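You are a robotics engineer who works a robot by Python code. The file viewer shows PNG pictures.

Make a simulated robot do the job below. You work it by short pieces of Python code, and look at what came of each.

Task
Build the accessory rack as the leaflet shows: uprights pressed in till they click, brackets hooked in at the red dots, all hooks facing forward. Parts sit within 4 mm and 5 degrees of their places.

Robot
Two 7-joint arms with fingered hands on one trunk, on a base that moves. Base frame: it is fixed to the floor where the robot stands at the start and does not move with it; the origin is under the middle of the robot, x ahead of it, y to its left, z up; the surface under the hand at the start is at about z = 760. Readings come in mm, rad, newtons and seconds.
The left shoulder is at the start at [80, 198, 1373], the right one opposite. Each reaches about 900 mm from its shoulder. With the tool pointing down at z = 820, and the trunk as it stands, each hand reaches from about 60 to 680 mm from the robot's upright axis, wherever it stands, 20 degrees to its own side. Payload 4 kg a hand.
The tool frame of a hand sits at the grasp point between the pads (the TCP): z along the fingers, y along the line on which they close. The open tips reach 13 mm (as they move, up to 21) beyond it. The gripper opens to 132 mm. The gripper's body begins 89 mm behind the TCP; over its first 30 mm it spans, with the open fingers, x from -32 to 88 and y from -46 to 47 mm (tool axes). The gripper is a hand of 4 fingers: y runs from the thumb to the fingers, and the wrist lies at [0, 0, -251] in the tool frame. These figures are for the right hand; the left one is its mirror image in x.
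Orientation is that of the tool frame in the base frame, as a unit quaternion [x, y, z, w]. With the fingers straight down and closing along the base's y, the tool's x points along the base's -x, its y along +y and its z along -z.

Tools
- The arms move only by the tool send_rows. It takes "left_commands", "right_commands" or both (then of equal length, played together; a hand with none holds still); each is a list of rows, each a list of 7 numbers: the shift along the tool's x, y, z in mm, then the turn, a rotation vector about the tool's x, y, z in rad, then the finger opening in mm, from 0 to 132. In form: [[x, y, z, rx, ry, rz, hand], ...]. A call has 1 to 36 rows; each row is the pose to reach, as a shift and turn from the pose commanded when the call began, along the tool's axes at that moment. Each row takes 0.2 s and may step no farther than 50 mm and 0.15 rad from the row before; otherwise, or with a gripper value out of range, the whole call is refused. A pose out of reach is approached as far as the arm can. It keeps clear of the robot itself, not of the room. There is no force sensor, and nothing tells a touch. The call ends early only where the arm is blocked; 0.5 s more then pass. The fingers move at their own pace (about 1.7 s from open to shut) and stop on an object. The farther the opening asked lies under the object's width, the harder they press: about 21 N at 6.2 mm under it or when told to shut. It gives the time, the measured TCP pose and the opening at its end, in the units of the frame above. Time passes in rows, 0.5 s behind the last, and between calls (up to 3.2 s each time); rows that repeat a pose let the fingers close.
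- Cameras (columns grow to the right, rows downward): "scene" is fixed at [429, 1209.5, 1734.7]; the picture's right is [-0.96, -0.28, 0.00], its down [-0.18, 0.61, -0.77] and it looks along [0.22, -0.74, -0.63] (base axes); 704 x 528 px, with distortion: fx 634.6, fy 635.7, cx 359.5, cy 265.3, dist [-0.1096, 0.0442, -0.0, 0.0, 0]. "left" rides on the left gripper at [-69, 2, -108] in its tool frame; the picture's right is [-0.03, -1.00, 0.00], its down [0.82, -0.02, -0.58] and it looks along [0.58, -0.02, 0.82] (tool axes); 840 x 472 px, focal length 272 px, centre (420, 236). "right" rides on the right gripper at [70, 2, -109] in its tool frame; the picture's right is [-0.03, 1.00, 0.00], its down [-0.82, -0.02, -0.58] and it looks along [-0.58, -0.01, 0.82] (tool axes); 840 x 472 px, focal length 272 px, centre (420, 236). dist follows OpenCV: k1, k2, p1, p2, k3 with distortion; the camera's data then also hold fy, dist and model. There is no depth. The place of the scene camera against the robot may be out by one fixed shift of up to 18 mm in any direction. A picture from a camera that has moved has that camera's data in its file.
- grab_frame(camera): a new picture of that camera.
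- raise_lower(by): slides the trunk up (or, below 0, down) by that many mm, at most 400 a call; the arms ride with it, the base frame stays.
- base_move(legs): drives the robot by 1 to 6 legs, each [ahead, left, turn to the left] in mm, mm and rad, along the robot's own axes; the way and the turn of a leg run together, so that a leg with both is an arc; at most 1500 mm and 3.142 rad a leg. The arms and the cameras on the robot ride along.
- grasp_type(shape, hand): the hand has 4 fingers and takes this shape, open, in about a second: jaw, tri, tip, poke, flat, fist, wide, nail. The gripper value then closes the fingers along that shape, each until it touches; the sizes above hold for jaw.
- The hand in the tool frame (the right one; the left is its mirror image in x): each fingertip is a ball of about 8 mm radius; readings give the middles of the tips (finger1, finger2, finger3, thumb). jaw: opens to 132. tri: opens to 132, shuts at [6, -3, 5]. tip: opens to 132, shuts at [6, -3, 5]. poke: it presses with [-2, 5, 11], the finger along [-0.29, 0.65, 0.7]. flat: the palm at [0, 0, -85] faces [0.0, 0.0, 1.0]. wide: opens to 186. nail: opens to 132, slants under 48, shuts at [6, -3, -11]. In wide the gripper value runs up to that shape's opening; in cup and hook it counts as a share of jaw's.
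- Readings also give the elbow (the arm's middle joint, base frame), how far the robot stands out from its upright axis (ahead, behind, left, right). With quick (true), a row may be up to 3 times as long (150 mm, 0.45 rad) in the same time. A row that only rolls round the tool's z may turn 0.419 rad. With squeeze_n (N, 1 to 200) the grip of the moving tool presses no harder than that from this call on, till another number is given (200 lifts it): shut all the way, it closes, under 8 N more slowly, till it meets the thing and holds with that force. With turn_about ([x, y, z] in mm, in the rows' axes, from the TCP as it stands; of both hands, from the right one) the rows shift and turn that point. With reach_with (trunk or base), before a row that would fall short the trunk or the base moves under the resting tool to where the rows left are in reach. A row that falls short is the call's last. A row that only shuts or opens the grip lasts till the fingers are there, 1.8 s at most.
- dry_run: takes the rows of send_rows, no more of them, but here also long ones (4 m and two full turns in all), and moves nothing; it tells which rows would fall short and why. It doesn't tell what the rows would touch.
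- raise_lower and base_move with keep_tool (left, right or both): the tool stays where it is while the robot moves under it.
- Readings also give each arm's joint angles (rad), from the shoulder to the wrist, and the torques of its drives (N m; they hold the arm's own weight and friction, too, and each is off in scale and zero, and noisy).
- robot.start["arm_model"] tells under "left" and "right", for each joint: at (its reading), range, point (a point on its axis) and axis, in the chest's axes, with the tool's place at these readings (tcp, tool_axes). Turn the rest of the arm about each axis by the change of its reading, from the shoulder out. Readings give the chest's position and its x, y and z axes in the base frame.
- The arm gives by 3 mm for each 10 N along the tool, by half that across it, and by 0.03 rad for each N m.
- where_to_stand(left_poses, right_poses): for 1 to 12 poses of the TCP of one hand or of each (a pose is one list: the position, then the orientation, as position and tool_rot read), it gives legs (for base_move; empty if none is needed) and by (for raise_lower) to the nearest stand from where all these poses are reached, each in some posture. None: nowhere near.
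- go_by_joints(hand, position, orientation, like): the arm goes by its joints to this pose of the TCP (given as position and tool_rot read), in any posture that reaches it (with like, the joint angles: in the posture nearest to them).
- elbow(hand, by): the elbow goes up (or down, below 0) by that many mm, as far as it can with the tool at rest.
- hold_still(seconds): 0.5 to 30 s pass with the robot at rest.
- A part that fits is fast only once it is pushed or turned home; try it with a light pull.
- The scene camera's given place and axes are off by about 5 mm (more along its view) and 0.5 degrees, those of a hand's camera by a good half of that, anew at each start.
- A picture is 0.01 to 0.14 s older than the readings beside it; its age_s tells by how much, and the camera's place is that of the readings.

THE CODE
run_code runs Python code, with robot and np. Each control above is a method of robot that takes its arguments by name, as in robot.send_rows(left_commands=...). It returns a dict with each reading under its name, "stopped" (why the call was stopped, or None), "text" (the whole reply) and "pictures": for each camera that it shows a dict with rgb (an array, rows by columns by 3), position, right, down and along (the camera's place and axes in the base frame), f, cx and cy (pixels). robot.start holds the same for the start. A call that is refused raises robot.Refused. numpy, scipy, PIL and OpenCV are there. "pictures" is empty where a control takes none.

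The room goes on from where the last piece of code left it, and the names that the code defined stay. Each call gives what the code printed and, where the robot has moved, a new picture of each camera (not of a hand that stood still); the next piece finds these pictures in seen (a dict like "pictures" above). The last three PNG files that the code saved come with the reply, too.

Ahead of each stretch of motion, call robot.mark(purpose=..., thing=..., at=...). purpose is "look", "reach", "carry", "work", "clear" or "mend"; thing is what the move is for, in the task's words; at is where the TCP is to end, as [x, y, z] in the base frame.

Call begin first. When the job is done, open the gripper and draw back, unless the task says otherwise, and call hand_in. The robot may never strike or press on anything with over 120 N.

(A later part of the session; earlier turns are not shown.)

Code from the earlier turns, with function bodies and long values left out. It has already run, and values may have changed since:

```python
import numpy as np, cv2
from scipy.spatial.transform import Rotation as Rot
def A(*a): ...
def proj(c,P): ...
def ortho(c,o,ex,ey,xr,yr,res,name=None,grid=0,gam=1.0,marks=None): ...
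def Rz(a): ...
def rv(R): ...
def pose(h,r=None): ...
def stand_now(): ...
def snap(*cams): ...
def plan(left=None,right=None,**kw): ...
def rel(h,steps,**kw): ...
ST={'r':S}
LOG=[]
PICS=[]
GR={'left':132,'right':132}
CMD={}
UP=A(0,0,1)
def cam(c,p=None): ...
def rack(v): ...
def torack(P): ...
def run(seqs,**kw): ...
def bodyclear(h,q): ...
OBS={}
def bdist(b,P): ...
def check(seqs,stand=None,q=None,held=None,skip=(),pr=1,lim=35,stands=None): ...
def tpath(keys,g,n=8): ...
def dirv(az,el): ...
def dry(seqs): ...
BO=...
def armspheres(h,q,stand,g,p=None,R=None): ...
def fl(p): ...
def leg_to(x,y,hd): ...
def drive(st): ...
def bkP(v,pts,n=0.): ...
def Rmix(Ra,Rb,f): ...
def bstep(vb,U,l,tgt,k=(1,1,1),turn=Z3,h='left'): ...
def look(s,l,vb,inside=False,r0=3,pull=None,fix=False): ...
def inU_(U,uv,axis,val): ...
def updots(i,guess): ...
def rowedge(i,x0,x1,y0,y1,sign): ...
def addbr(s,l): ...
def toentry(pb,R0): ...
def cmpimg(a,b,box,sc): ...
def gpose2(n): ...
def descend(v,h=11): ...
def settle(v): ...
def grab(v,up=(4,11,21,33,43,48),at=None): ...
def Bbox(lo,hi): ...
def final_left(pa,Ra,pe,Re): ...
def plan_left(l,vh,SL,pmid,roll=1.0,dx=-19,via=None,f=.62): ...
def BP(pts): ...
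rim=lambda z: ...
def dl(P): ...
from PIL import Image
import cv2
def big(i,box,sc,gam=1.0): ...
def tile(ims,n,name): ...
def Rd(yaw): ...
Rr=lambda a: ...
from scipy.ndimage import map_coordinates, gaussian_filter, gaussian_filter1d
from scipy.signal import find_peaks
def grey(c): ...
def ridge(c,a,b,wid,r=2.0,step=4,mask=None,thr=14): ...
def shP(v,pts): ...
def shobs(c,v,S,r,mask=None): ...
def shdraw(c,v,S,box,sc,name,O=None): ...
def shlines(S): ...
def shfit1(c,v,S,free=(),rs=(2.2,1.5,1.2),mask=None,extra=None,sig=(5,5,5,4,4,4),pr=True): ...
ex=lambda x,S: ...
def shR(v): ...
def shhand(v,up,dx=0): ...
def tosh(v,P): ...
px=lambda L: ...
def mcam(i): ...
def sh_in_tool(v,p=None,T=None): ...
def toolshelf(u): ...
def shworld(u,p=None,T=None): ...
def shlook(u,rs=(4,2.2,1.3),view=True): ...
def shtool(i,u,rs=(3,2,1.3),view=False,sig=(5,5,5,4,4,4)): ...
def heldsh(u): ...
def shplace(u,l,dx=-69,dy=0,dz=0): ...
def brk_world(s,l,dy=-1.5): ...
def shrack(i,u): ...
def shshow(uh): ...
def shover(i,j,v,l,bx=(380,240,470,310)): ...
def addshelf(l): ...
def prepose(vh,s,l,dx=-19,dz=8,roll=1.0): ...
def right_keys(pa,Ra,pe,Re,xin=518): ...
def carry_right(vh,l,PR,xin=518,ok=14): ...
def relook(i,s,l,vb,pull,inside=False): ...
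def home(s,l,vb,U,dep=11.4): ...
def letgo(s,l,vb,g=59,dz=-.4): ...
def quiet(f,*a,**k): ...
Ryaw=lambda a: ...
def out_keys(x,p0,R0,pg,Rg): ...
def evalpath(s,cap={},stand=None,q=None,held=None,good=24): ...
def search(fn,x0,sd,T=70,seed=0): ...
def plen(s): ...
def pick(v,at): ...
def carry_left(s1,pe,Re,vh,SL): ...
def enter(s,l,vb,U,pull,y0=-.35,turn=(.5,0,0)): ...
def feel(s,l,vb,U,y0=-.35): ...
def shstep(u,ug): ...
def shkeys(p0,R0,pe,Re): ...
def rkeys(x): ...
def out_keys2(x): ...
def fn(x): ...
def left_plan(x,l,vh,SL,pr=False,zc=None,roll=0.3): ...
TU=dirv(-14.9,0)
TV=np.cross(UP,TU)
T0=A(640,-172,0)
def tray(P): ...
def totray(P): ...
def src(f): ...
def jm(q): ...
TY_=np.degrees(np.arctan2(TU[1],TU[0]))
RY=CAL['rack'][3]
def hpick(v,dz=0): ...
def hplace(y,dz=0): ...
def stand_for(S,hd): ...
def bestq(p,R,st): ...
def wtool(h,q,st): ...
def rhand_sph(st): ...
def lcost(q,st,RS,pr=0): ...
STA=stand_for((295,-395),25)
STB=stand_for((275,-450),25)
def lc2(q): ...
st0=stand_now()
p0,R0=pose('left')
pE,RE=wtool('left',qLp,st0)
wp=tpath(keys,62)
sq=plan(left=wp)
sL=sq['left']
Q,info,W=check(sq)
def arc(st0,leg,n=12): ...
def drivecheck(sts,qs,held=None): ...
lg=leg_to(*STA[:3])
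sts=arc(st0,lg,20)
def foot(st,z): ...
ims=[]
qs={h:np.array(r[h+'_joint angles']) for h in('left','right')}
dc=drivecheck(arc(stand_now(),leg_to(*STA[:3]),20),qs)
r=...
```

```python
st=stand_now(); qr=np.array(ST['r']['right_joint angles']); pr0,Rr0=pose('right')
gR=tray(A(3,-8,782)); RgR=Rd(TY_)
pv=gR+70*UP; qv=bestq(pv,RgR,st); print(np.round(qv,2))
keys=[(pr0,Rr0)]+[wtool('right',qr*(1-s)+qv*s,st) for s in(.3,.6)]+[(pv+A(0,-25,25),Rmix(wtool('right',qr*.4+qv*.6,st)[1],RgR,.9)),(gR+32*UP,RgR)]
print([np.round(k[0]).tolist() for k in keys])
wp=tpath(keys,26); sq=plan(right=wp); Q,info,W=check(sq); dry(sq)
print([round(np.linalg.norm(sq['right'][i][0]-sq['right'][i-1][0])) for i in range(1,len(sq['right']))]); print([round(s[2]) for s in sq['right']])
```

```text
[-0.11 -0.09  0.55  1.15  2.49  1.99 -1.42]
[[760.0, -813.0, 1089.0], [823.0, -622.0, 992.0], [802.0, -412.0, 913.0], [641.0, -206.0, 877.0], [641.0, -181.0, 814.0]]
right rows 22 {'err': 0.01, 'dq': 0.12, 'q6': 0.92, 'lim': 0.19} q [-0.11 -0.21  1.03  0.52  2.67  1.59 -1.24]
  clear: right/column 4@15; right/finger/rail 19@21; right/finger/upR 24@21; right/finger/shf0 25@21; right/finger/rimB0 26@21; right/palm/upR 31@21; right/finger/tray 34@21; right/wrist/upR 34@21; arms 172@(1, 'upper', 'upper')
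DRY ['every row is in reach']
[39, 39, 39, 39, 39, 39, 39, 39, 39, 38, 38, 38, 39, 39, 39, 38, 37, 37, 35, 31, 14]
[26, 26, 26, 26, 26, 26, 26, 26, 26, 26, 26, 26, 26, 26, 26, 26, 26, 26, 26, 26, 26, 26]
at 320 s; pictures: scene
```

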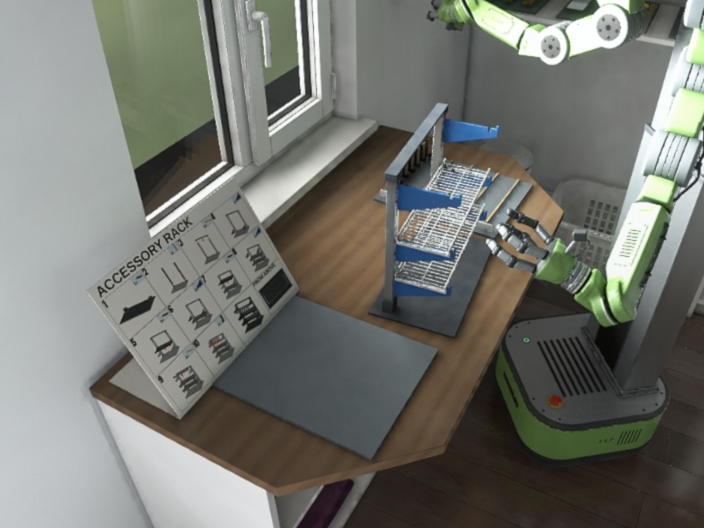

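```python
Ra_,Rb_=[wtool('right',qr*(1-s)+qv*s,st)[1] for s in(.33,.66)]
best=None
for k1,k2,k3 in (((800,-610,990),(775,-400,910),(685,-215,850)),((810,-610,980),(790,-400,905),(700,-215,850)),((790,-610,985),(760,-400,900),(680,-215,845))):
    keys=[(pr0,Rr0),(A(k1),Ra_),(A(k2),Rmix(Rb_,RgR,.3)),(A(k3),RgR),(gR+32*UP,RgR)]
    wp=tpath(keys,26); sq=plan(right=wp); Q,info,W=check(sq,lim=45)
```

```text
right rows 21 {'err': 0.01, 'dq': 0.09, 'q6': 0.92, 'lim': 0.19} q [-0.11 -0.21  1.04  0.51  2.67  1.59 -1.24]
  clear: right/finger/rail 19@20; right/finger/upR 24@20; right/finger/shf0 25@20; right/finger/rimB0 26@20; right/palm/upR 31@20; right/finger/tray 34@20; right/wrist/upR 34@20; right/column 34@4; right/palm/rimB0 38@20; right/finger/br-10 38@20; right/wrist/bar 40@20; right/finger/table 41@20; right/palm/shf1 41@20; right/palm/rimB1 43@20; right/finger/hooks 43@16; right/finger/sockR 43@20; arms 166@(3, 'upper', 'upper')
right rows 21 {'err': 0.01, 'dq': 0.1, 'q6': 0.92, 'lim': 0.19} q [-0.11 -0.21  1.05  0.5   2.67  1.58 -1.23]
  clear: right/finger/rail 19@20; right/finger/upR 24@20; right/finger/shf0 25@20; right/finger/rimB0 26@20; right/palm/upR 31@20; right/finger/hooks 33@16; right/finger/tray 34@20; right/wrist/upR 34@20; right/palm/rimB0 38@20; right/finger/br-10 38@20; right/column 40@2; right/wrist/bar 40@20; right/finger/table 41@20; right/palm/shf1 41@20; right/palm/rimB1 43@20; right/finger/sockR 43@20; right/finger/board 44@15; arms 169@(2, 'upper', 'upper')
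right rows 20 {'err': 0.01, 'dq': 0.09, 'q6': 0.92, 'lim': 0.19} q [-0.11 -0.21  1.03  0.51  2.67  1.59 -1.24]
  clear: right/finger/rail 19@19; right/finger/upR 24@19; right/finger/shf0 25@19; right/finger/rimB0 26@19; right/column 27@8; right/palm/upR 31@19; right/finger/tray 34@19; right/wrist/upR 34@19; right/palm/rimB0 38@19; right/finger/br-10 38@19; right/finger/hooks 39@15; right/wrist/bar 40@19; right/finger/table 41@19; right/palm/shf1 41@19; right/palm/rimB1 43@19; right/finger/sockR 43@19; arms 163@(3, 'upper', 'upper')
at 320 s; pictures: none, as the robot has not moved
```

```python
keys=[(pr0,Rr0),(A(805,-610,985),Ra_),(A(780,-400,910),Rmix(Rb_,RgR,.3)),(A(688,-215,850),RgR),(gR+32*UP,RgR)]
sq=plan(right=tpath(keys,26)); Q,info,W=check(sq,lim=30)
robot.mark(purpose='reach',thing='rail',at=fl(gR))
r=run(sq); print(np.round(r['right_joint angles'],2))
_=snap('right','left')
```

```text
right rows 21 {'err': 0.01, 'dq': 0.1, 'q6': 0.92, 'lim': 0.19} q [-0.11 -0.21  1.04  0.51  2.67  1.59 -1.24]
  clear: right/finger/rail 19@20; right/finger/upR 24@20; right/finger/shf0 25@20; right/finger/rimB0 26@20; right/column 38@2; arms 168@(2, 'upper', 'upper')
right err [ 3.56  0.1  -2.2 ] rot deg [ 0.21 -0.14 -0.16] w 26.5
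[-0.11 -0.19  0.98  0.56  2.67  1.6  -1.24]
pic 255 right
pic 256 left
at 325 s; pictures: scene, right
```

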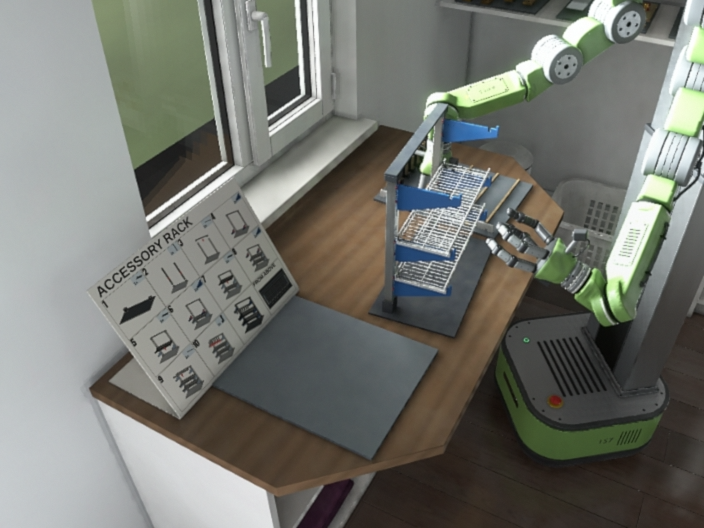

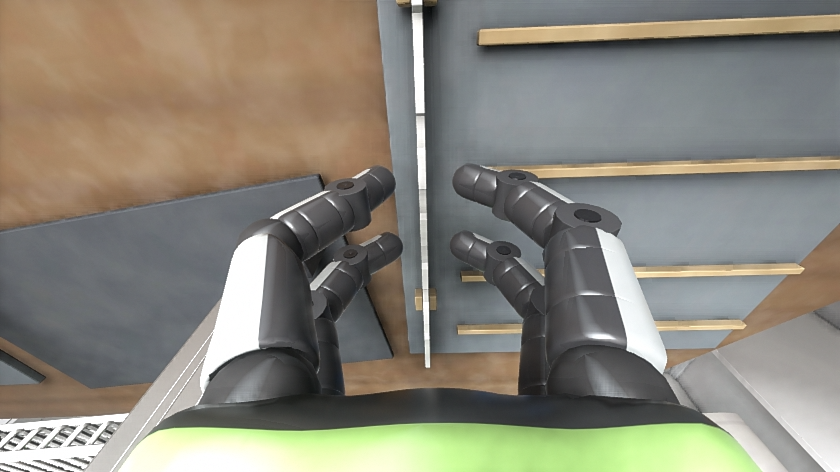

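```python
def railprof():
    P=[(-168,0)]
    for k in range(-3,4): y=38*k; P+=[(y-9,0),(y-7.3,-4),(y+7.3,-4),(y+9,0)]
    return P+[(168,0)]
c=cam(255)
o=ortho(c,T0+789*UP,TU,TV,(-180,120),(-25,10),5,grid=10,gam=1.3)
o2=ortho(c,T0+785*UP,TU,TV,(-180,120),(-25,10),5,grid=10,gam=1.3)
tile([np.array(o),np.array(o2)],1,'a.png')
p,R=pose('right'); print(totray(p),np.degrees(rv(R@RgR.T)), ST['r']['right_fingertips'])
```

```text
[  6.41  -6.99 811.8 ] [ 0.21 -0.14 -0.16] [[17.8, 19.9, 4.9], [-18.0, 20.0, 5.4], [-18.1, -19.3, 4.6], [17.9, -21.0, 5.2]]
at 325 s; pictures: a.png
```

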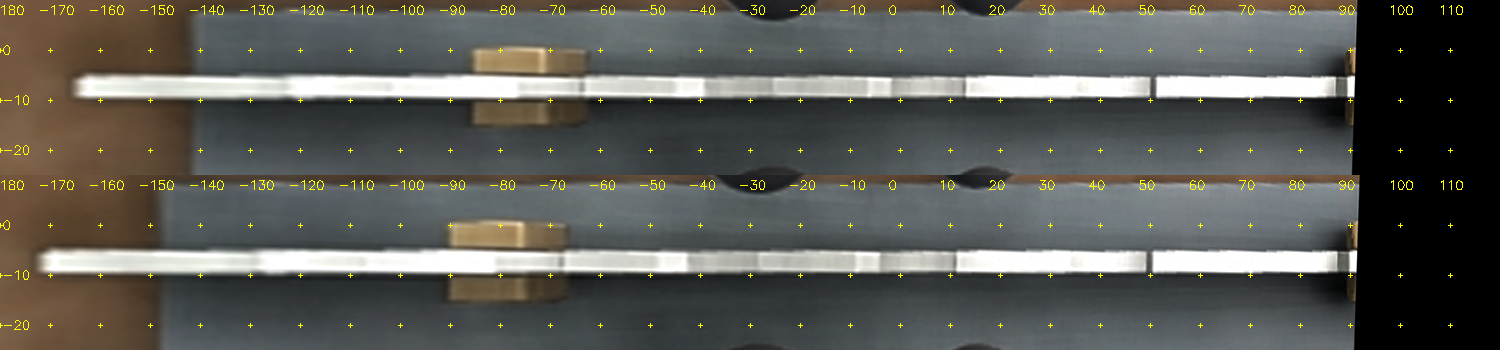

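```python
d=-2.6*TU-.2*TV-25.5*UP; w_=A(-.1,.1,.16)
r=rel('right',[(d*.6,w_*.6,22),(d,w_,16),(d,w_,0),(d,w_,0)],squeeze_n=20)
print(totray(pose('right')[0]),r['right_fingertips'],r['right_gripper_width'])
_=snap('right')
```

```text
right p [ 639.8 -182.1  788.3] err [ 1.52 -2.07 -0.2 ] rot deg [-0.01 -0.09 -0.32] w 13.2
[  2.4   -9.81 788.3 ] [[17.2, 5.8, 0.9], [-17.4, 6.1, 0.6], [-17.7, -8.5, 2.2], [18.7, -8.6, 1.7]] 13.2
pic 257 right
at 327 s; pictures: scene, right
```

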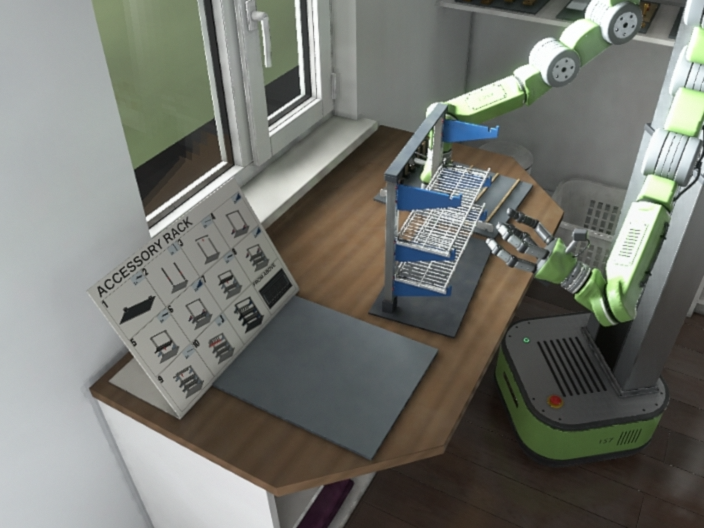

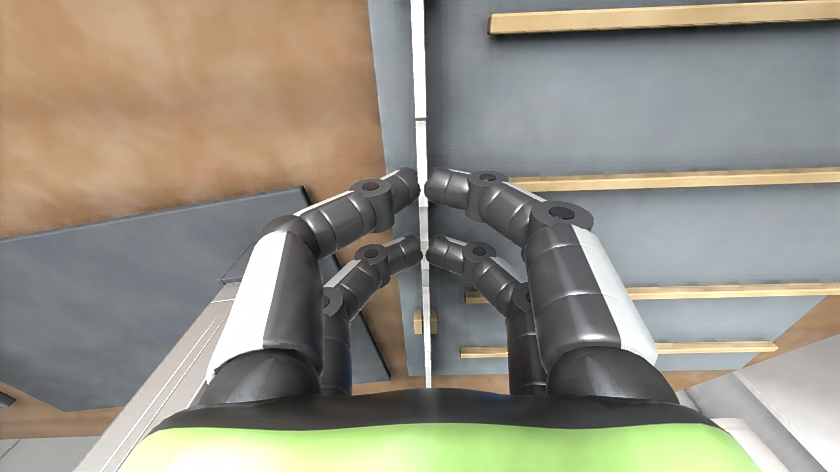

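```python
tile([big(257,(360,100,490,300),7,1.0),big(255,(360,100,490,300),7,1.0)],2,'a.png')
last=None
for r_ in LOG:
    for h in('left','right'):
        if h+'_fingertips' in r_:
            f=np.array(r_[h+'_fingertips']); w=r_[h+'_gripper_width']
            if f[:,2].mean()<4.0 or f[:,1].max()<13:
                key=(h,round(w))
                if key!=last: print(r_['time_s'],h,w,f.tolist()); last=key
```

```text
22.9 left 22.9 [[-18.2, 16.3, 5.3], [18.1, 16.8, 3.6], [18.2, -17.8, 3.0], [-18.8, -17.9, 3.6]]
72.2 left 6.5 [[-18.5, 4.1, -0.4], [18.4, 2.5, 0.9], [18.3, -3.2, 0.9], [-18.1, -4.6, 2.5]]
78.2 left 17.2 [[-18.2, 6.4, 0.2], [17.7, 6.8, 0.6], [18.2, -5.4, 0.6], [-17.6, -8.4, 0.5]]
327.1 right 13.2 [[17.2, 5.8, 0.9], [-17.4, 6.1, 0.6], [-17.7, -8.5, 2.2], [18.7, -8.6, 1.7]]
at 327 s; pictures: a.png
```

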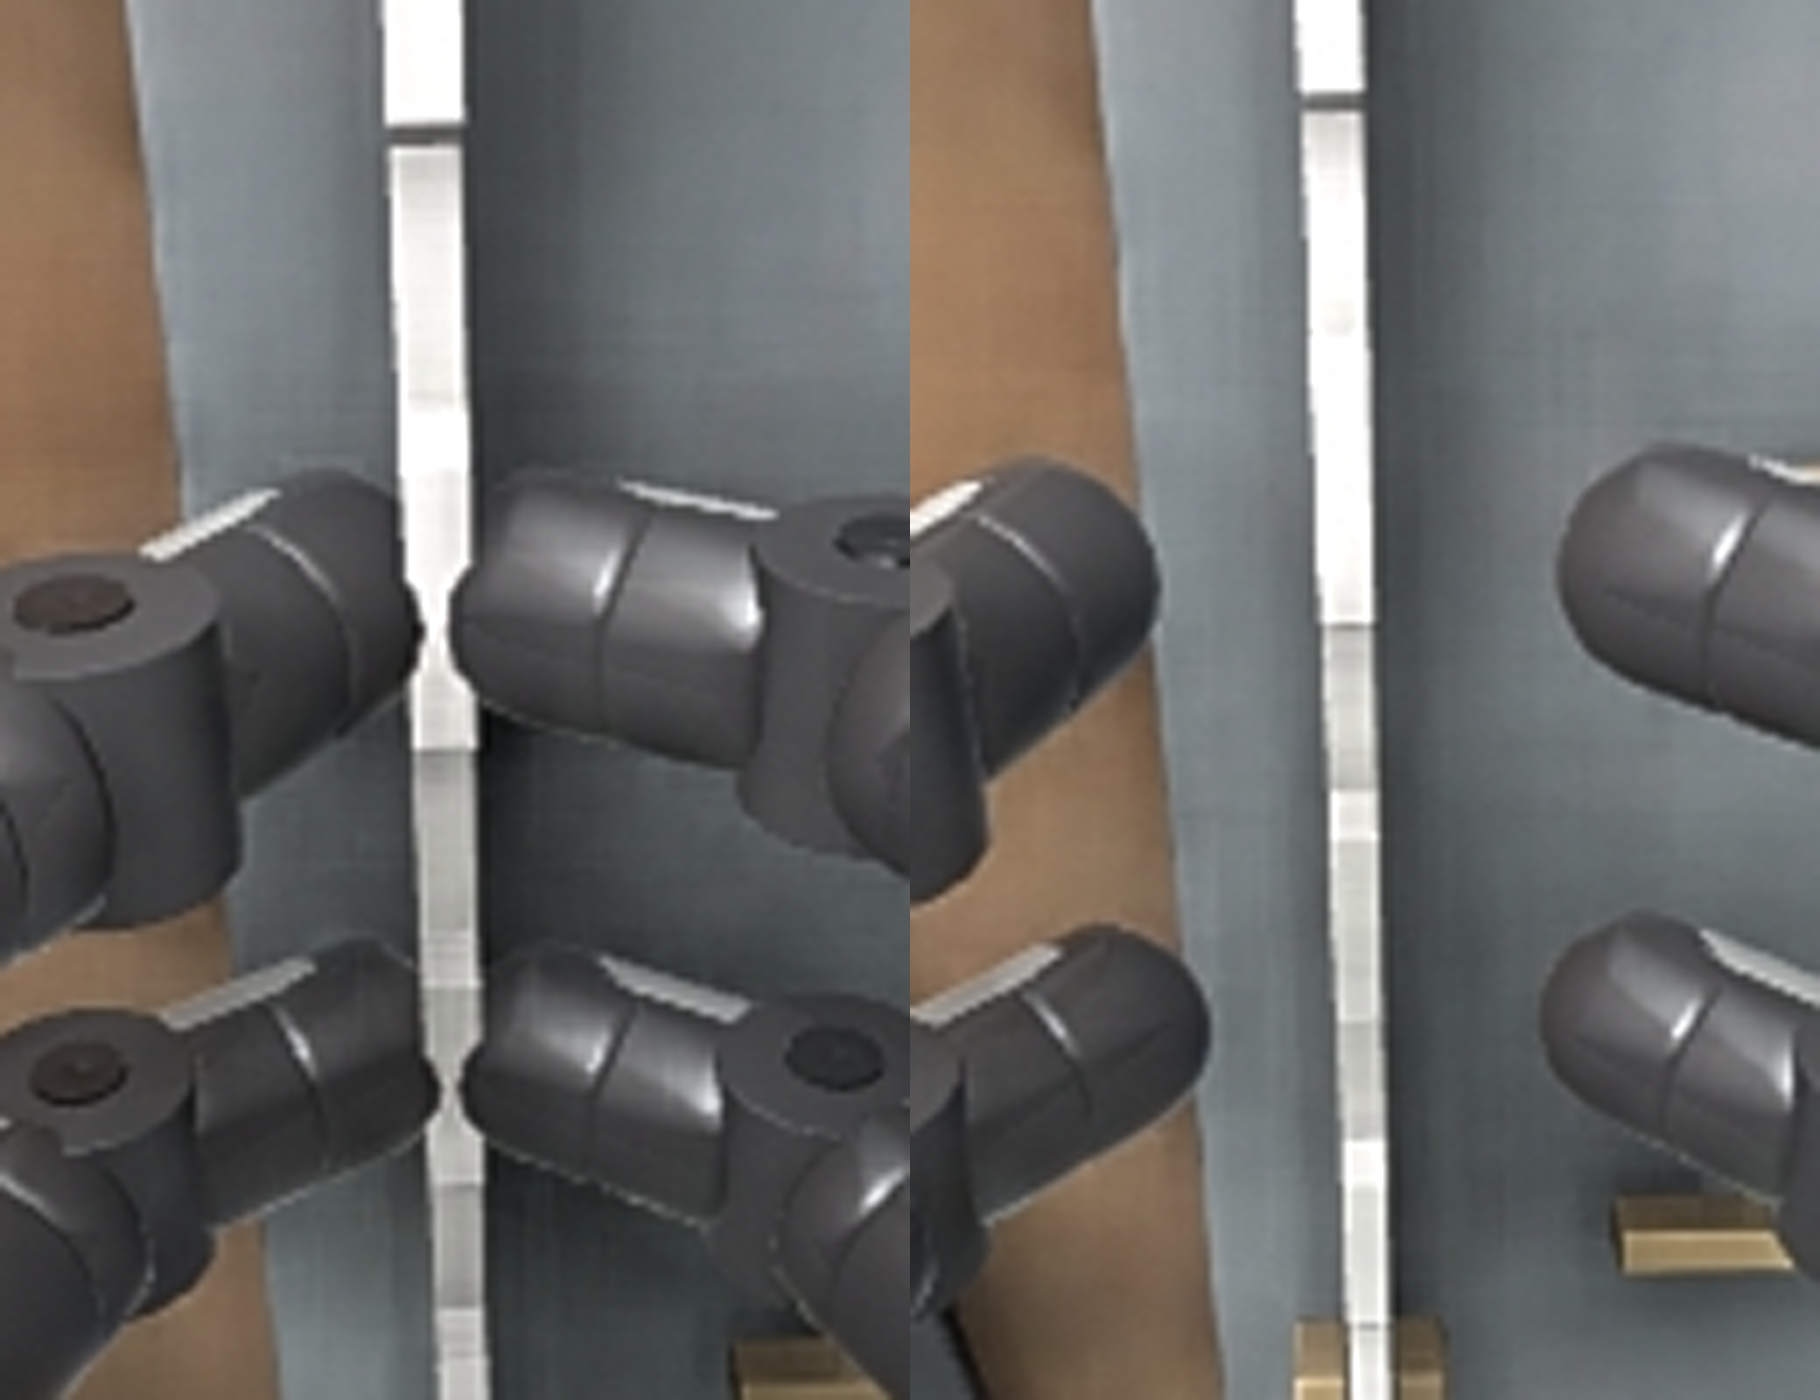

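```python
def prof(c,o,ex,xr,ey,hw=1.0,res=10):
    xs=np.arange(xr[0],xr[1],1/res); g=grey(c); v=0
    for t in np.linspace(-hw,hw,5):
        uv=proj(c,o+xs[:,None]*ex+t*ey); v=v+map_coordinates(g,[uv[:,1],uv[:,0]],order=1)
    return xs,v/5
M=mcam(257); ims=[]
for z in (-3,0,3):
    ims.append(np.array(ortho(M,A(0,0,z),A(1,0,0),A(0,-1,0),(-140,80),(-12,12),7,grid=10,gam=2.0)))
tile(ims,1,'a.png')
for z in (-3,0,3):
    xs,v=prof(M,A(0,-.3,z),A(1,0,0),(-130,75),A(0,1,0),.3); d=gaussian_filter1d(v,3,order=1)*10
    pk,_=find_peaks(np.abs(d),height=8,distance=8); print(z,[(round(xs[k],1),round(d[k])) for k in pk])
```

```text
-3 [(np.float64(-122.5), 25), (np.float64(-113.4), -25), (np.float64(-110.9), 9), (np.float64(-103.6), -17), (np.float64(-102.3), 11), (np.float64(-77.2), -30), (np.float64(-46.4), -15), (np.float64(-44.6), -8), (np.float64(-43.1), 11), (np.float64(-40.7), -50), (np.float64(-27.4), 35), (np.float64(-22.7), -9), (np.float64(-20.6), -12), (np.float64(-18.8), -19), (np.float64(-17.8), 23), (np.float64(-16.0), 9), (np.float64(-9.2), 31), (np.float64(-6.8), -10), (np.float64(-4.3), -9), (np.float64(7.2), -17), (np.float64(8.1), -10), (np.float64(9.8), 77), (np.float64(15.2), 17), (np.float64(18.6), 15), (np.float64(28.1), 8), (np.float64(32.1), -20), (np.float64(33.2), 10), (np.float64(43.0), -11), (np.float64(44.4), -18), (np.float64(46.3), -145), (np.float64(47.4), 173)]
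0 [(np.float64(-127.9), 24), (np.float64(-118.5), -25), (np.float64(-115.9), 9), (np.float64(-108.4), -17), (np.float64(-107.0), 10), (np.float64(-81.2), -30), (np.float64(-49.6), -15), (np.float64(-46.3), 11), (np.float64(-43.8), -50), (np.float64(-30.1), 35), (np.float64(-25.2), -9), (np.float64(-23.1), -10), (np.float64(-21.3), -18), (np.float64(-20.2), 22), (np.float64(-18.4), 8), (np.float64(-11.3), 30), (np.float64(-8.9), -10), (np.float64(-7.6), -8), (np.float64(-6.3), -10), (np.float64(5.5), -17), (np.float64(6.4), -10), (np.float64(8.2), 78), (np.float64(13.7), 16), (np.float64(17.2), 12), (np.float64(26.9), 8), (np.float64(31.1), -20), (np.float64(32.2), 10), (np.float64(42.3), -10), (np.float64(43.8), -18), (np.float64(45.6), -146), (np.float64(46.8), 171)]
3 [(np.float64(-123.6), -24), (np.float64(-120.9), 8), (np.float64(-113.2), -17), (np.float64(-111.8), 10), (np.float64(-85.3), -29), (np.float64(-52.8), -15), (np.float64(-51.8), 8), (np.float64(-49.4), 11), (np.float64(-46.8), -49), (np.float64(-32.8), 35), (np.float64(-27.7), -9), (np.float64(-23.7), -18), (np.float64(-22.7), 22), (np.float64(-13.5), 30), (np.float64(-11.0), -10), (np.float64(-9.7), -8), (np.float64(-8.4), -10), (np.float64(3.7), -16), (np.float64(4.8), -10), (np.float64(6.5), 76), (np.float64(12.2), 16), (np.float64(14.3), 10), (np.float64(15.8), 9), (np.float64(25.8), 8), (np.float64(30.0), -19), (np.float64(31.2), 10), (np.float64(41.6), -10), (np.float64(43.1), -18), (np.float64(45.0), -146), (np.float64(46.2), 169)]
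at 327 s; pictures: a.png
```

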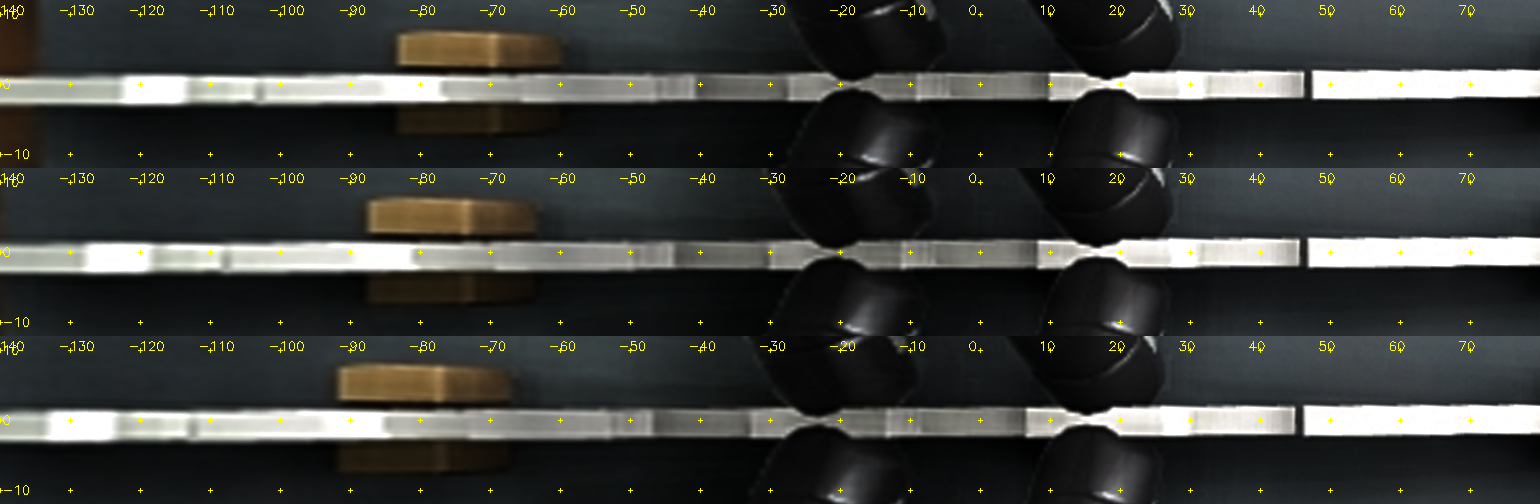

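```python
robot.mark(purpose='mend',thing='rail',at=fl(pose('right')[0]-5*UP))
d=-5*UP
r=rel('right',[(0*d,A(0,0,0),13),(d,A(0,0,0),13),(d,A(0,0,0),0),(d,A(0,0,0),0)],squeeze_n=7.5)
print(totray(pose('right')[0]),r['right_fingertips'],r['right_gripper_width'])
_=snap('right'); tile([big(len(PICS)-1,(360,100,490,300),6,1.0),big(257,(360,100,490,300),6,1.0)],2,'a.png')
```

```text
right p [ 641.2 -181.1  782.1] err [ 2.92 -1.07 -1.4 ] rot deg [ 0.1  -0.1  -0.32] w 9.7
[  3.5   -8.49 782.1 ] [[18.4, 7.1, 3.2], [-18.4, 6.9, 3.2], [-18.0, -8.8, 2.5], [18.1, -8.8, 3.1]] 9.7
pic 258 right
at 329 s; pictures: scene, right, a.png
```

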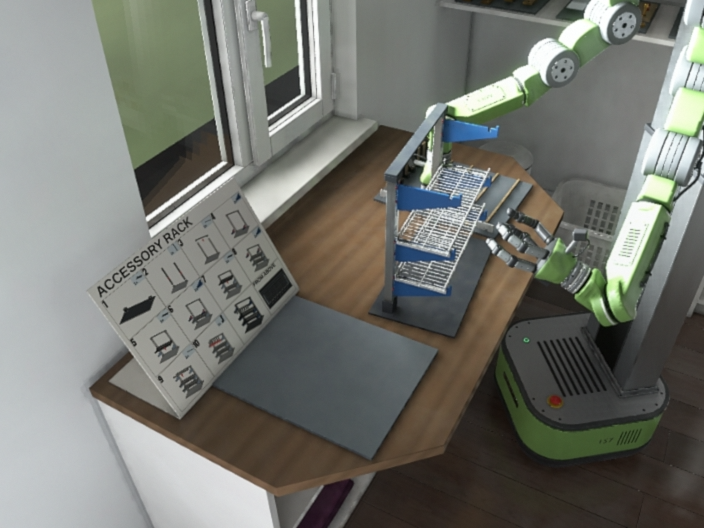

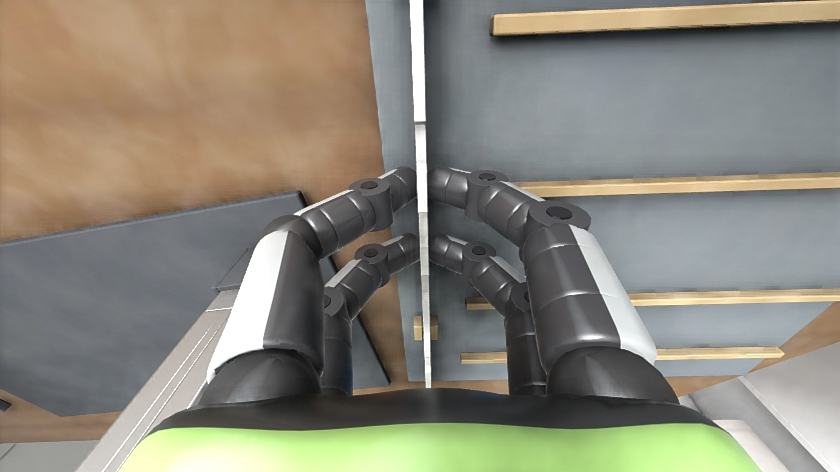

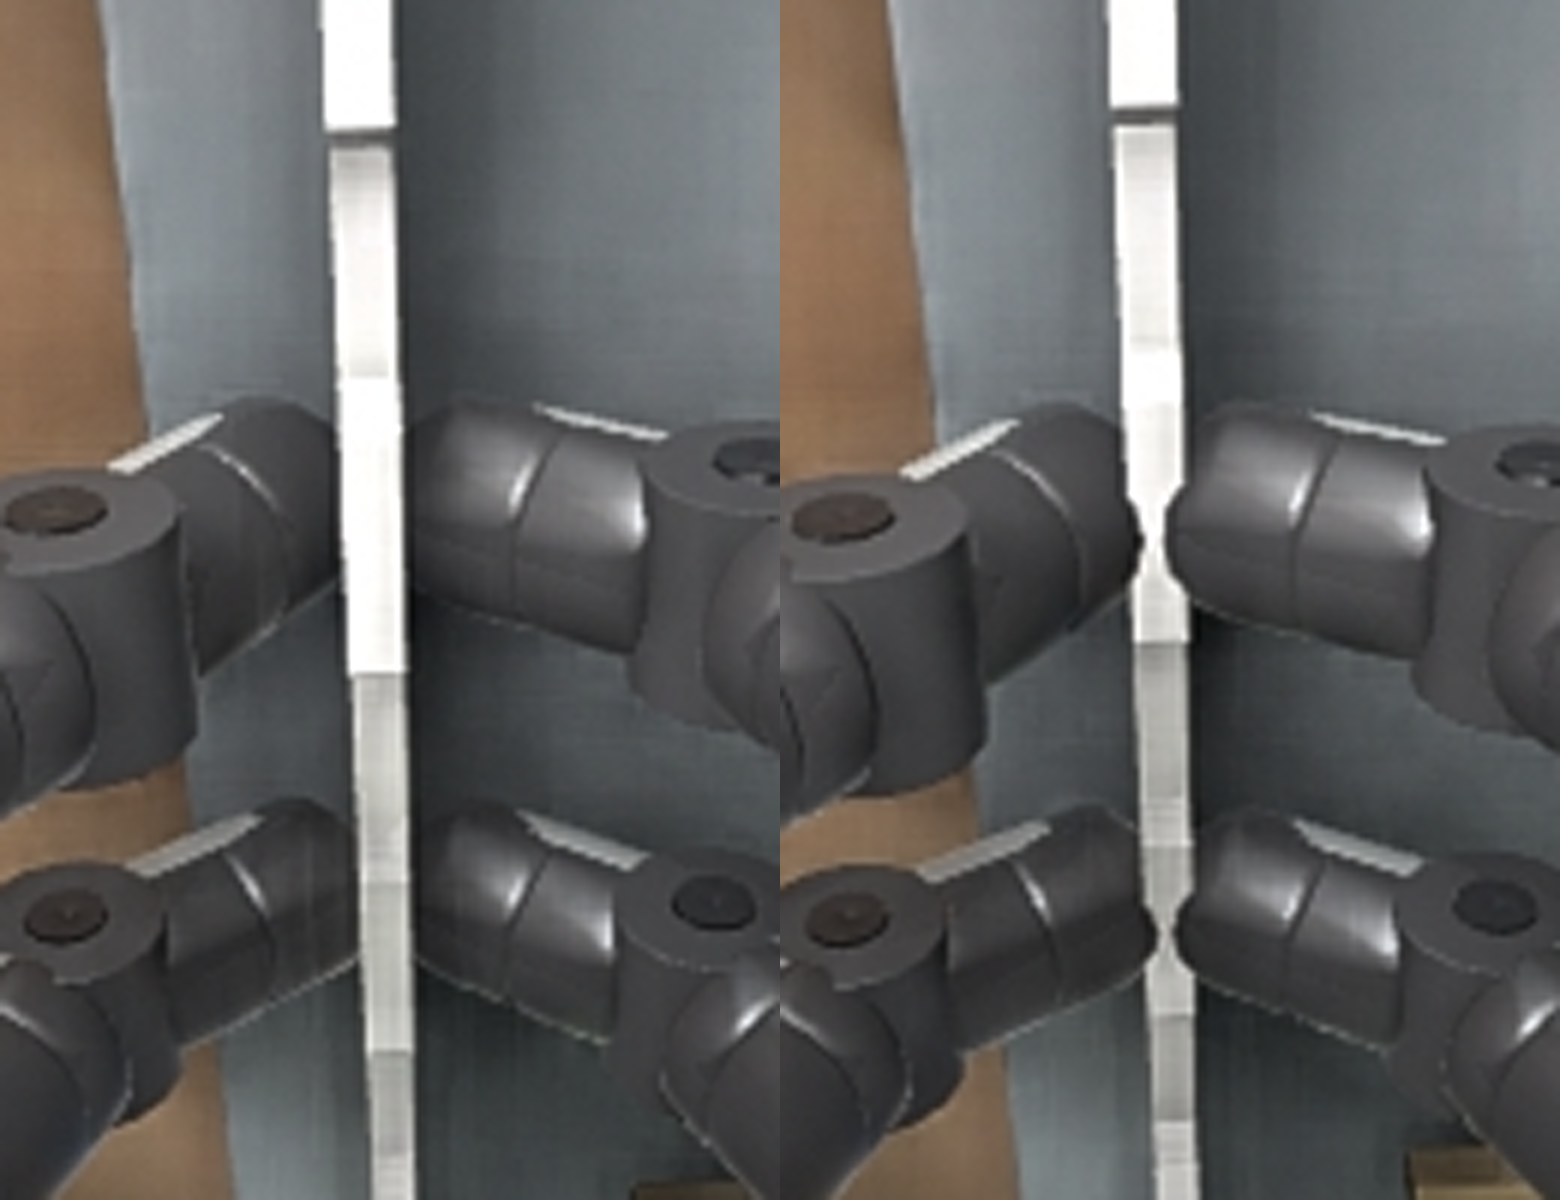

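```python
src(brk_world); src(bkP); print(BO if not callable(BO) else 'fn')
for s in(1,-1):
    o,R=brk_world(s,2,0); print(s,np.round(torack(o),1),np.round(np.degrees(rv(Rz(RY).T@R)),1))
tile([big(256,(660,20,780,120),8,.8),big(256,(310,85,400,185),8,.8)],2,'a.png')
```

```text
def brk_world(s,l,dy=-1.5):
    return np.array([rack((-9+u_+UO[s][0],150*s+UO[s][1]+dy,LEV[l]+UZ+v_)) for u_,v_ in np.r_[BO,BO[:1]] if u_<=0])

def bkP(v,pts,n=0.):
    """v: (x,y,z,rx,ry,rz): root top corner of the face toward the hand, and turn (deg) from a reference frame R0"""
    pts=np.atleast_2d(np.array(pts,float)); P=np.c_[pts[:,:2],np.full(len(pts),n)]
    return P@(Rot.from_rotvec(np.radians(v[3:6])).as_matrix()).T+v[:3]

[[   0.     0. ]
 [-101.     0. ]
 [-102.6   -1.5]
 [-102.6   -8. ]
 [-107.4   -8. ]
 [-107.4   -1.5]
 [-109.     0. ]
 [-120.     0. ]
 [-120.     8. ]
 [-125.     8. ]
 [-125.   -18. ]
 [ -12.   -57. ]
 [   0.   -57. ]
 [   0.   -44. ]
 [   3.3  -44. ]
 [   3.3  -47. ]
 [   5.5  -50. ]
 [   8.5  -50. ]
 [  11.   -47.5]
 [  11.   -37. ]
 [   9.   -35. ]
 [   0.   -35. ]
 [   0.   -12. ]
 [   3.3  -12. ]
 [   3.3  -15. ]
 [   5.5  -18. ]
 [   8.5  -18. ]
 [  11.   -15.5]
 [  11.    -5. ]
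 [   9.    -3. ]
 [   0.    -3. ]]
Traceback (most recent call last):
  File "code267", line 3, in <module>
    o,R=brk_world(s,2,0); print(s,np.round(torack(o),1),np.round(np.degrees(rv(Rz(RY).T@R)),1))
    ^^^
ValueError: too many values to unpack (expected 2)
at 329 s; pictures: none, as the robot has not moved
```

```python
def over(i,bx,sc,lines,gam=1.0,col=(255,0,0)):
    c=cam(i) if isinstance(i,int) else i; im=np.ascontiguousarray(big(c['rgb'],bx,sc,gam))
    for L in lines:
        u=(proj(c,np.array(L))-A(bx[0],bx[1])+.5)*sc-.5; cv2.polylines(im,[np.round(u*16).astype(np.int32)],False,col,1,cv2.LINE_AA,4)
    return im
Ls=[brk_world(s,2,dy) for s in(1,-1) for dy in(2,-2)]
tile([over(256,(610,20,780,150),6,Ls,.8),over(256,(310,85,400,195),7,Ls,.8)],2,'a.png')
tile([big(256,(690,25,770,105),10,.8),big(256,(325,90,375,170),10,1.)],2,'b.png')
```

```text
at 329 s; pictures: b.png
```

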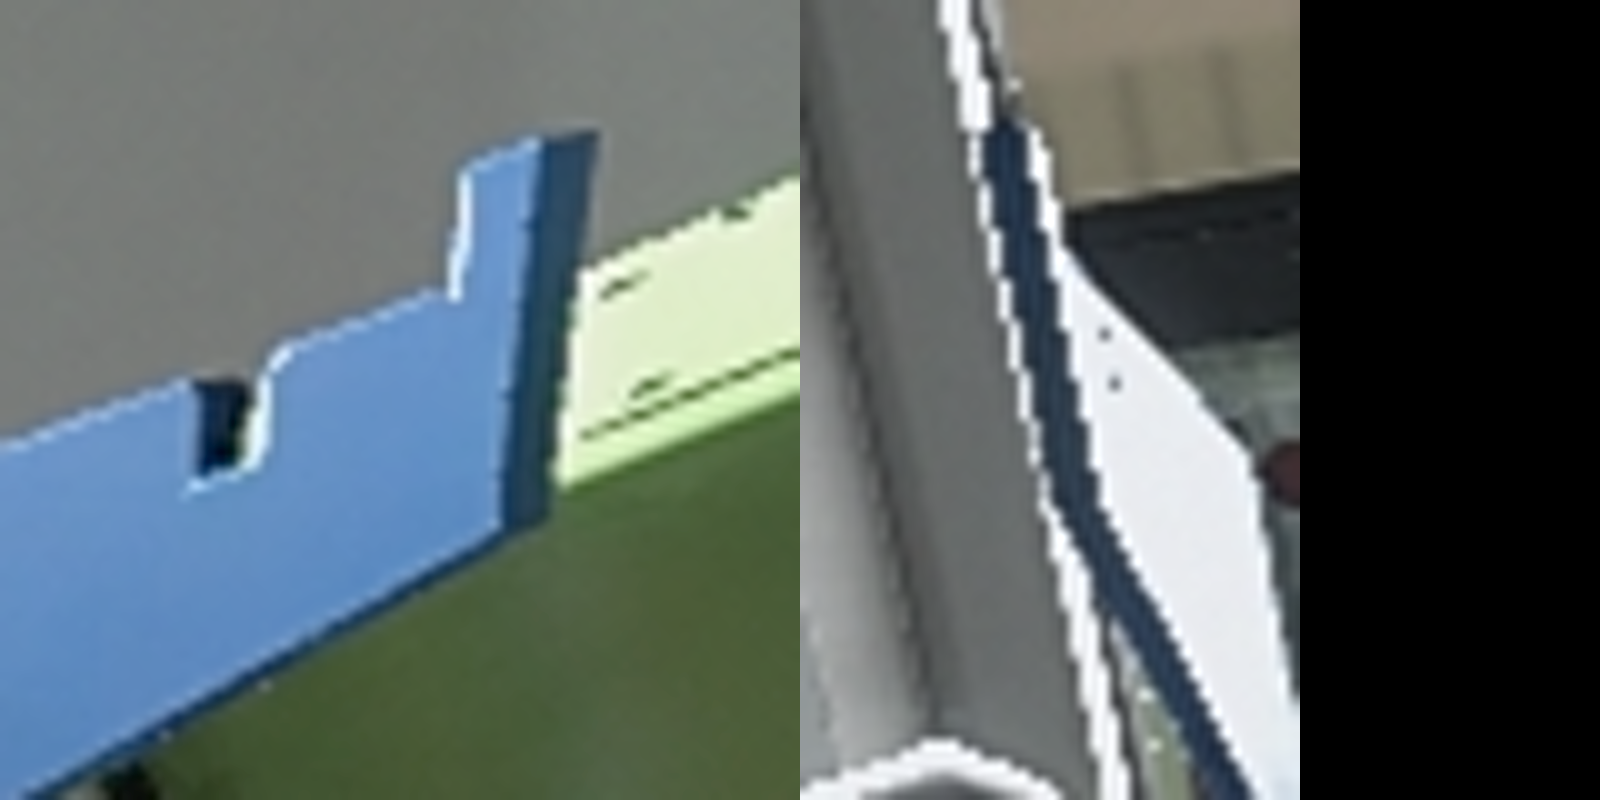

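```python
tile([over(252,(610,20,780,150),6,Ls,.8),over(252,(310,85,400,195),7,Ls,.8)],2,'c.png')
print(np.round(cam(252)['position'],1),np.round(cam(256)['position'],1))
```

```text
[ 315.6  212.8 1044.4] [ 316.1  212.5 1044.8]
at 329 s; pictures: none, as the robot has not moved
```

```python
import os
print([(f,os.path.getsize(f),os.path.getmtime(f)) for f in('a.png','b.png','c.png')],os.getcwd(), Image.open('c.png').size)
im=over(252,(610,20,780,150),5,Ls,.8); im2=over(252,(310,85,400,195),6,Ls,.8); print(im.shape,im2.shape)
tile([im,im2],2,'d.png')
```

```text
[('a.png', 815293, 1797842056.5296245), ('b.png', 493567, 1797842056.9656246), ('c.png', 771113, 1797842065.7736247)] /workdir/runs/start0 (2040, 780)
(650, 850, 3) (660, 540, 3)
at 329 s; pictures: d.png
```

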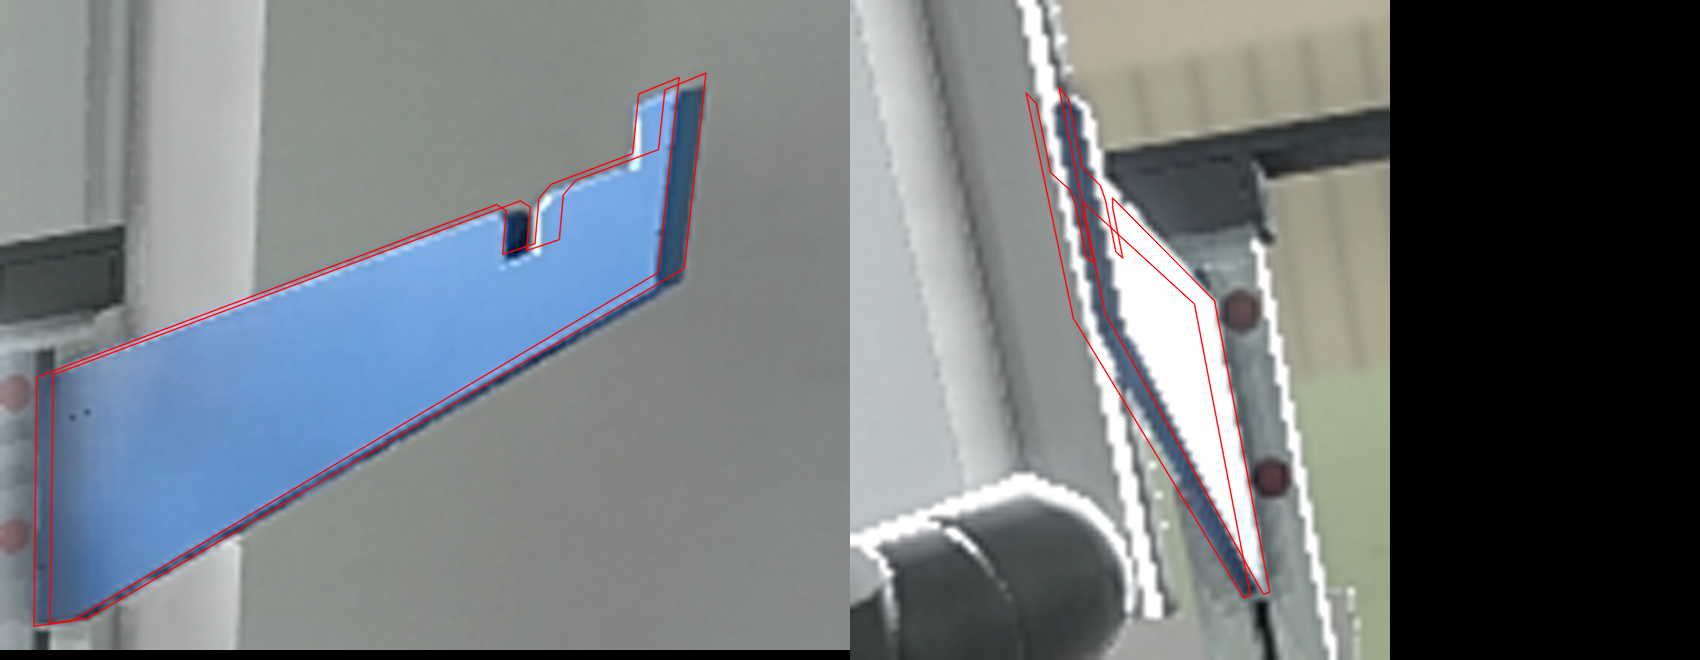

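```python
OBS.pop('rail',None)
heldR={'right':np.array([[x,0,z,6.] for x in np.linspace(-163,163,28) for z in(-1,10)])}
p0,R0=CMD['right']; st=stand_now(); S0=A(st[0],st[1],0)+Rz(st[2])@A(78.5,-197.2,0)
pH=rack(A(-113,-3.3,355)); RH=Rd(RY-90)
def tilt(yaw,t,az): return Rot.from_rotvec(-np.radians(t)*np.cross(UP,dirv(az,0))).as_matrix()@Rd(yaw)
print(np.round(tilt(-90,15,60)[:,2],2))
def railkeys(x):
    ks=[(p0+22*UP,R0)]
    for j in range(3):
        a=x[6*j:6*j+6]; ks.append((A(a[:3]),tilt(a[3],a[4],a[5])))
    return [(p0,R0)]+ks+[(pH,RH)]
def railcost(x,pr=0):
    sq=plan(right=tpath(railkeys(x),0)); Q,info,W=quiet(check,{'right':sq['right']},held=heldR,lim=60) if not pr else check(sq,held=heldR,lim=45)
    i=info['right'] if 'right' in info else info; c=0
    n=len(sq['right'])
    for k,v in W.items():
        if k[-1] in('tray','table','plate') and v[1]<=1: continue
        g=28 if k[-1]!='column' else 35
        if v[1]>=n-1 and 'br' in k[-1]: g=8
        if v[1]<=1: g=18
        c+=max(0,g-v[0])**2
    c+=i['err']*200+max(0,i['q6']-2.72)*3000+max(0,.1-i['lim'])*3000+max(0,i['dq']-.16)*1000+plen(sq['right'])*.25+n*4+abs(x[4::6]).sum()*.6
    return c
x0=A(640,-215,920,-30,5,30, 600,-170,1090,-75,15,45, 550,-30,1150,-95,8,55)
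print(railcost(x0,1))
xr=search(railcost,x0,[15,15,15,6,4,10]*3,T=70); railcost(xr,1)
```

```text
[ 0.13  0.22 -0.97]
right rows 19 {'err': 0.03, 'dq': 0.2, 'q6': 1.58, 'lim': 0.14} q [-0.66  0.34  1.08  0.57  2.03  2.66  0.1 ]
  clear: right/held/br-12 -6@10; right/held/br12 2@18; right/held/shf1 4@6; right/held/board 8@1; right/held/rimF1 10@6; right/held/br-11 17@6; right/column 17@6; right/held/hooks 18@1; right/finger/bar 18@11; right/finger/br-12 19@12; right/held/tray 21@0; right/finger/tray 24@0; right/finger/upR 25@11; right/held/bar 27@11; right/finger/shf0 28@0; right/held/table 28@0; right/finger/rimB0 29@0; right/palm/upR 31@0; right/finger/table 31@0; right/held/upR 32@10; right/palm/rimB0 32@0; right/wrist/upR 33@0; right/palm/shf1 35@1; right/palm/rimB1 37@1; right/wrist/bar 38@1; right/palm/shf0 38@0; right/held/rimF0 38@3; right/finger/br-10 41@0; right/held/shf0 42@3; right/held/plate 43@0; right/finger/sockR 44@0; arms 108@(18, 'finger', 'held')
Traceback (most recent call last):
  File "code271", line 25, in <module>
    print(railcost(x0,1))
          ~~~~~~~~^^^^^^
  File "code271", line 19, in railcost
    if v[1]>=n-1 and 'br' in k[-1]: g=8
       ^^^^^^^^^
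TypeError: '>=' not supported between instances of 'tuple' and 'int'
at 329 s; pictures: none, as the robot has not moved
```

```python
def railkeys(x):
    ks=[(p0+25*UP,R0),(p0+70*UP-3*TV,R0)]
    for j in range(3):
        a=x[6*j:6*j+6]; ks.append((A(a[:3]),tilt(a[3],a[4],a[5])))
    return [(p0,R0)]+ks+[(pH,RH)]
def railcost(x,pr=0):
    sq=plan(right=tpath(railkeys(x),0)); Q,info,W=quiet(check,sq,held=heldR,lim=60) if not pr else check(sq,held=heldR,lim=45)
    i=info['right'] if 'right' in info else info; c=0
    n=len(sq['right'])
    for k,v in W.items():
        row=v[1][0] if isinstance(v[1],tuple) else v[1]
        g=30 if k[-1]!='column' else 32
        if row>=n-1 and 'br' in k[-1]: g=2
        if row<=1: g=8 if 'held' in k else 20
        c+=max(0,g-v[0])**2
    c+=i['err']*200+max(0,i['q6']-2.72)*3000+max(0,.1-i['lim'])*3000+max(0,i['dq']-.18)*1000+plen(sq['right'])*.25+n*4+abs(x[4::6]).sum()*.6
    return c
x0=A(645,-235,960,-35,5,30, 610,-220,1120,-75,15,45, 555,-50,1165,-95,8,55)
print(railcost(x0,1))
xr=search(railcost,x0,[15,15,15,6,4,10]*3,T=80); railcost(xr,1)
```

```text
right rows 21 {'err': 11.41, 'dq': 0.2, 'q6': 1.58, 'lim': 0.03} q [-0.66  0.36  1.01  0.65  1.96  2.74  0.03]
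  clear: right/held/br-12 -3@10; right/column 0@8; right/held/br12 2@20; right/held/board 15@1; right/held/tray 21@0; right/finger/tray 25@0; right/held/hooks 25@1; right/finger/rimB0 28@1; right/finger/shf0 28@0; right/finger/upR 28@0; right/held/bar 28@11; right/held/table 28@0; right/palm/upR 30@0; right/palm/shf1 31@1; right/finger/table 32@0; right/palm/rimB0 32@0; right/wrist/upR 33@0; right/wrist/bar 33@1; right/palm/rimB1 34@1; right/held/shf1 35@6; right/held/upR 36@11; right/palm/shf0 38@0; right/held/rimF1 40@6; right/finger/br-10 41@0; right/finger/shf1 41@2; right/finger/rimB1 42@2; right/held/plate 43@0; right/finger/bar 44@13; right/palm/br-11 44@1; right/finger/sockR 44@0; arms 108@(20, 'finger', 'held')
4944.973852039951
tries 168 cost 309.4 [571.56, -205.73, 965.52, -30.29, 4.89, 14.37, 570.55, -206.03, 1118.69, -69.65, 17.85, 40.48, 555.92, -60.02, 1172.74, -110.85, 14.87, 48.41]
right rows 22 {'err': 0.06, 'dq': 0.21, 'q6': 1.59, 'lim': 0.11} q [-0.66  0.34  1.09  0.56  2.04  2.65  0.11]
  clear: right/held/br12 2@21; right/held/br-12 2@21; right/held/board 15@0; right/held/tray 22@0; right/held/hooks 25@1; right/finger/tray 25@0; right/finger/rimB0 27@1; right/finger/shf0 28@0; right/finger/upR 28@0; right/held/table 29@0; right/palm/shf1 30@1; right/palm/upR 30@0; right/column 32@9; right/palm/rimB1 32@2; right/palm/rimB0 32@0; right/finger/table 32@0; right/wrist/upR 33@0; right/wrist/bar 33@1; right/finger/shf1 35@2; right/finger/rimB1 36@2; right/palm/shf0 39@0; right/finger/br-10 41@0; right/palm/br-11 43@1; right/held/plate 44@0; right/finger/sockR 44@0; arms 108@(21, 'finger', 'held')
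at 329 s; pictures: none, as the robot has not moved
```

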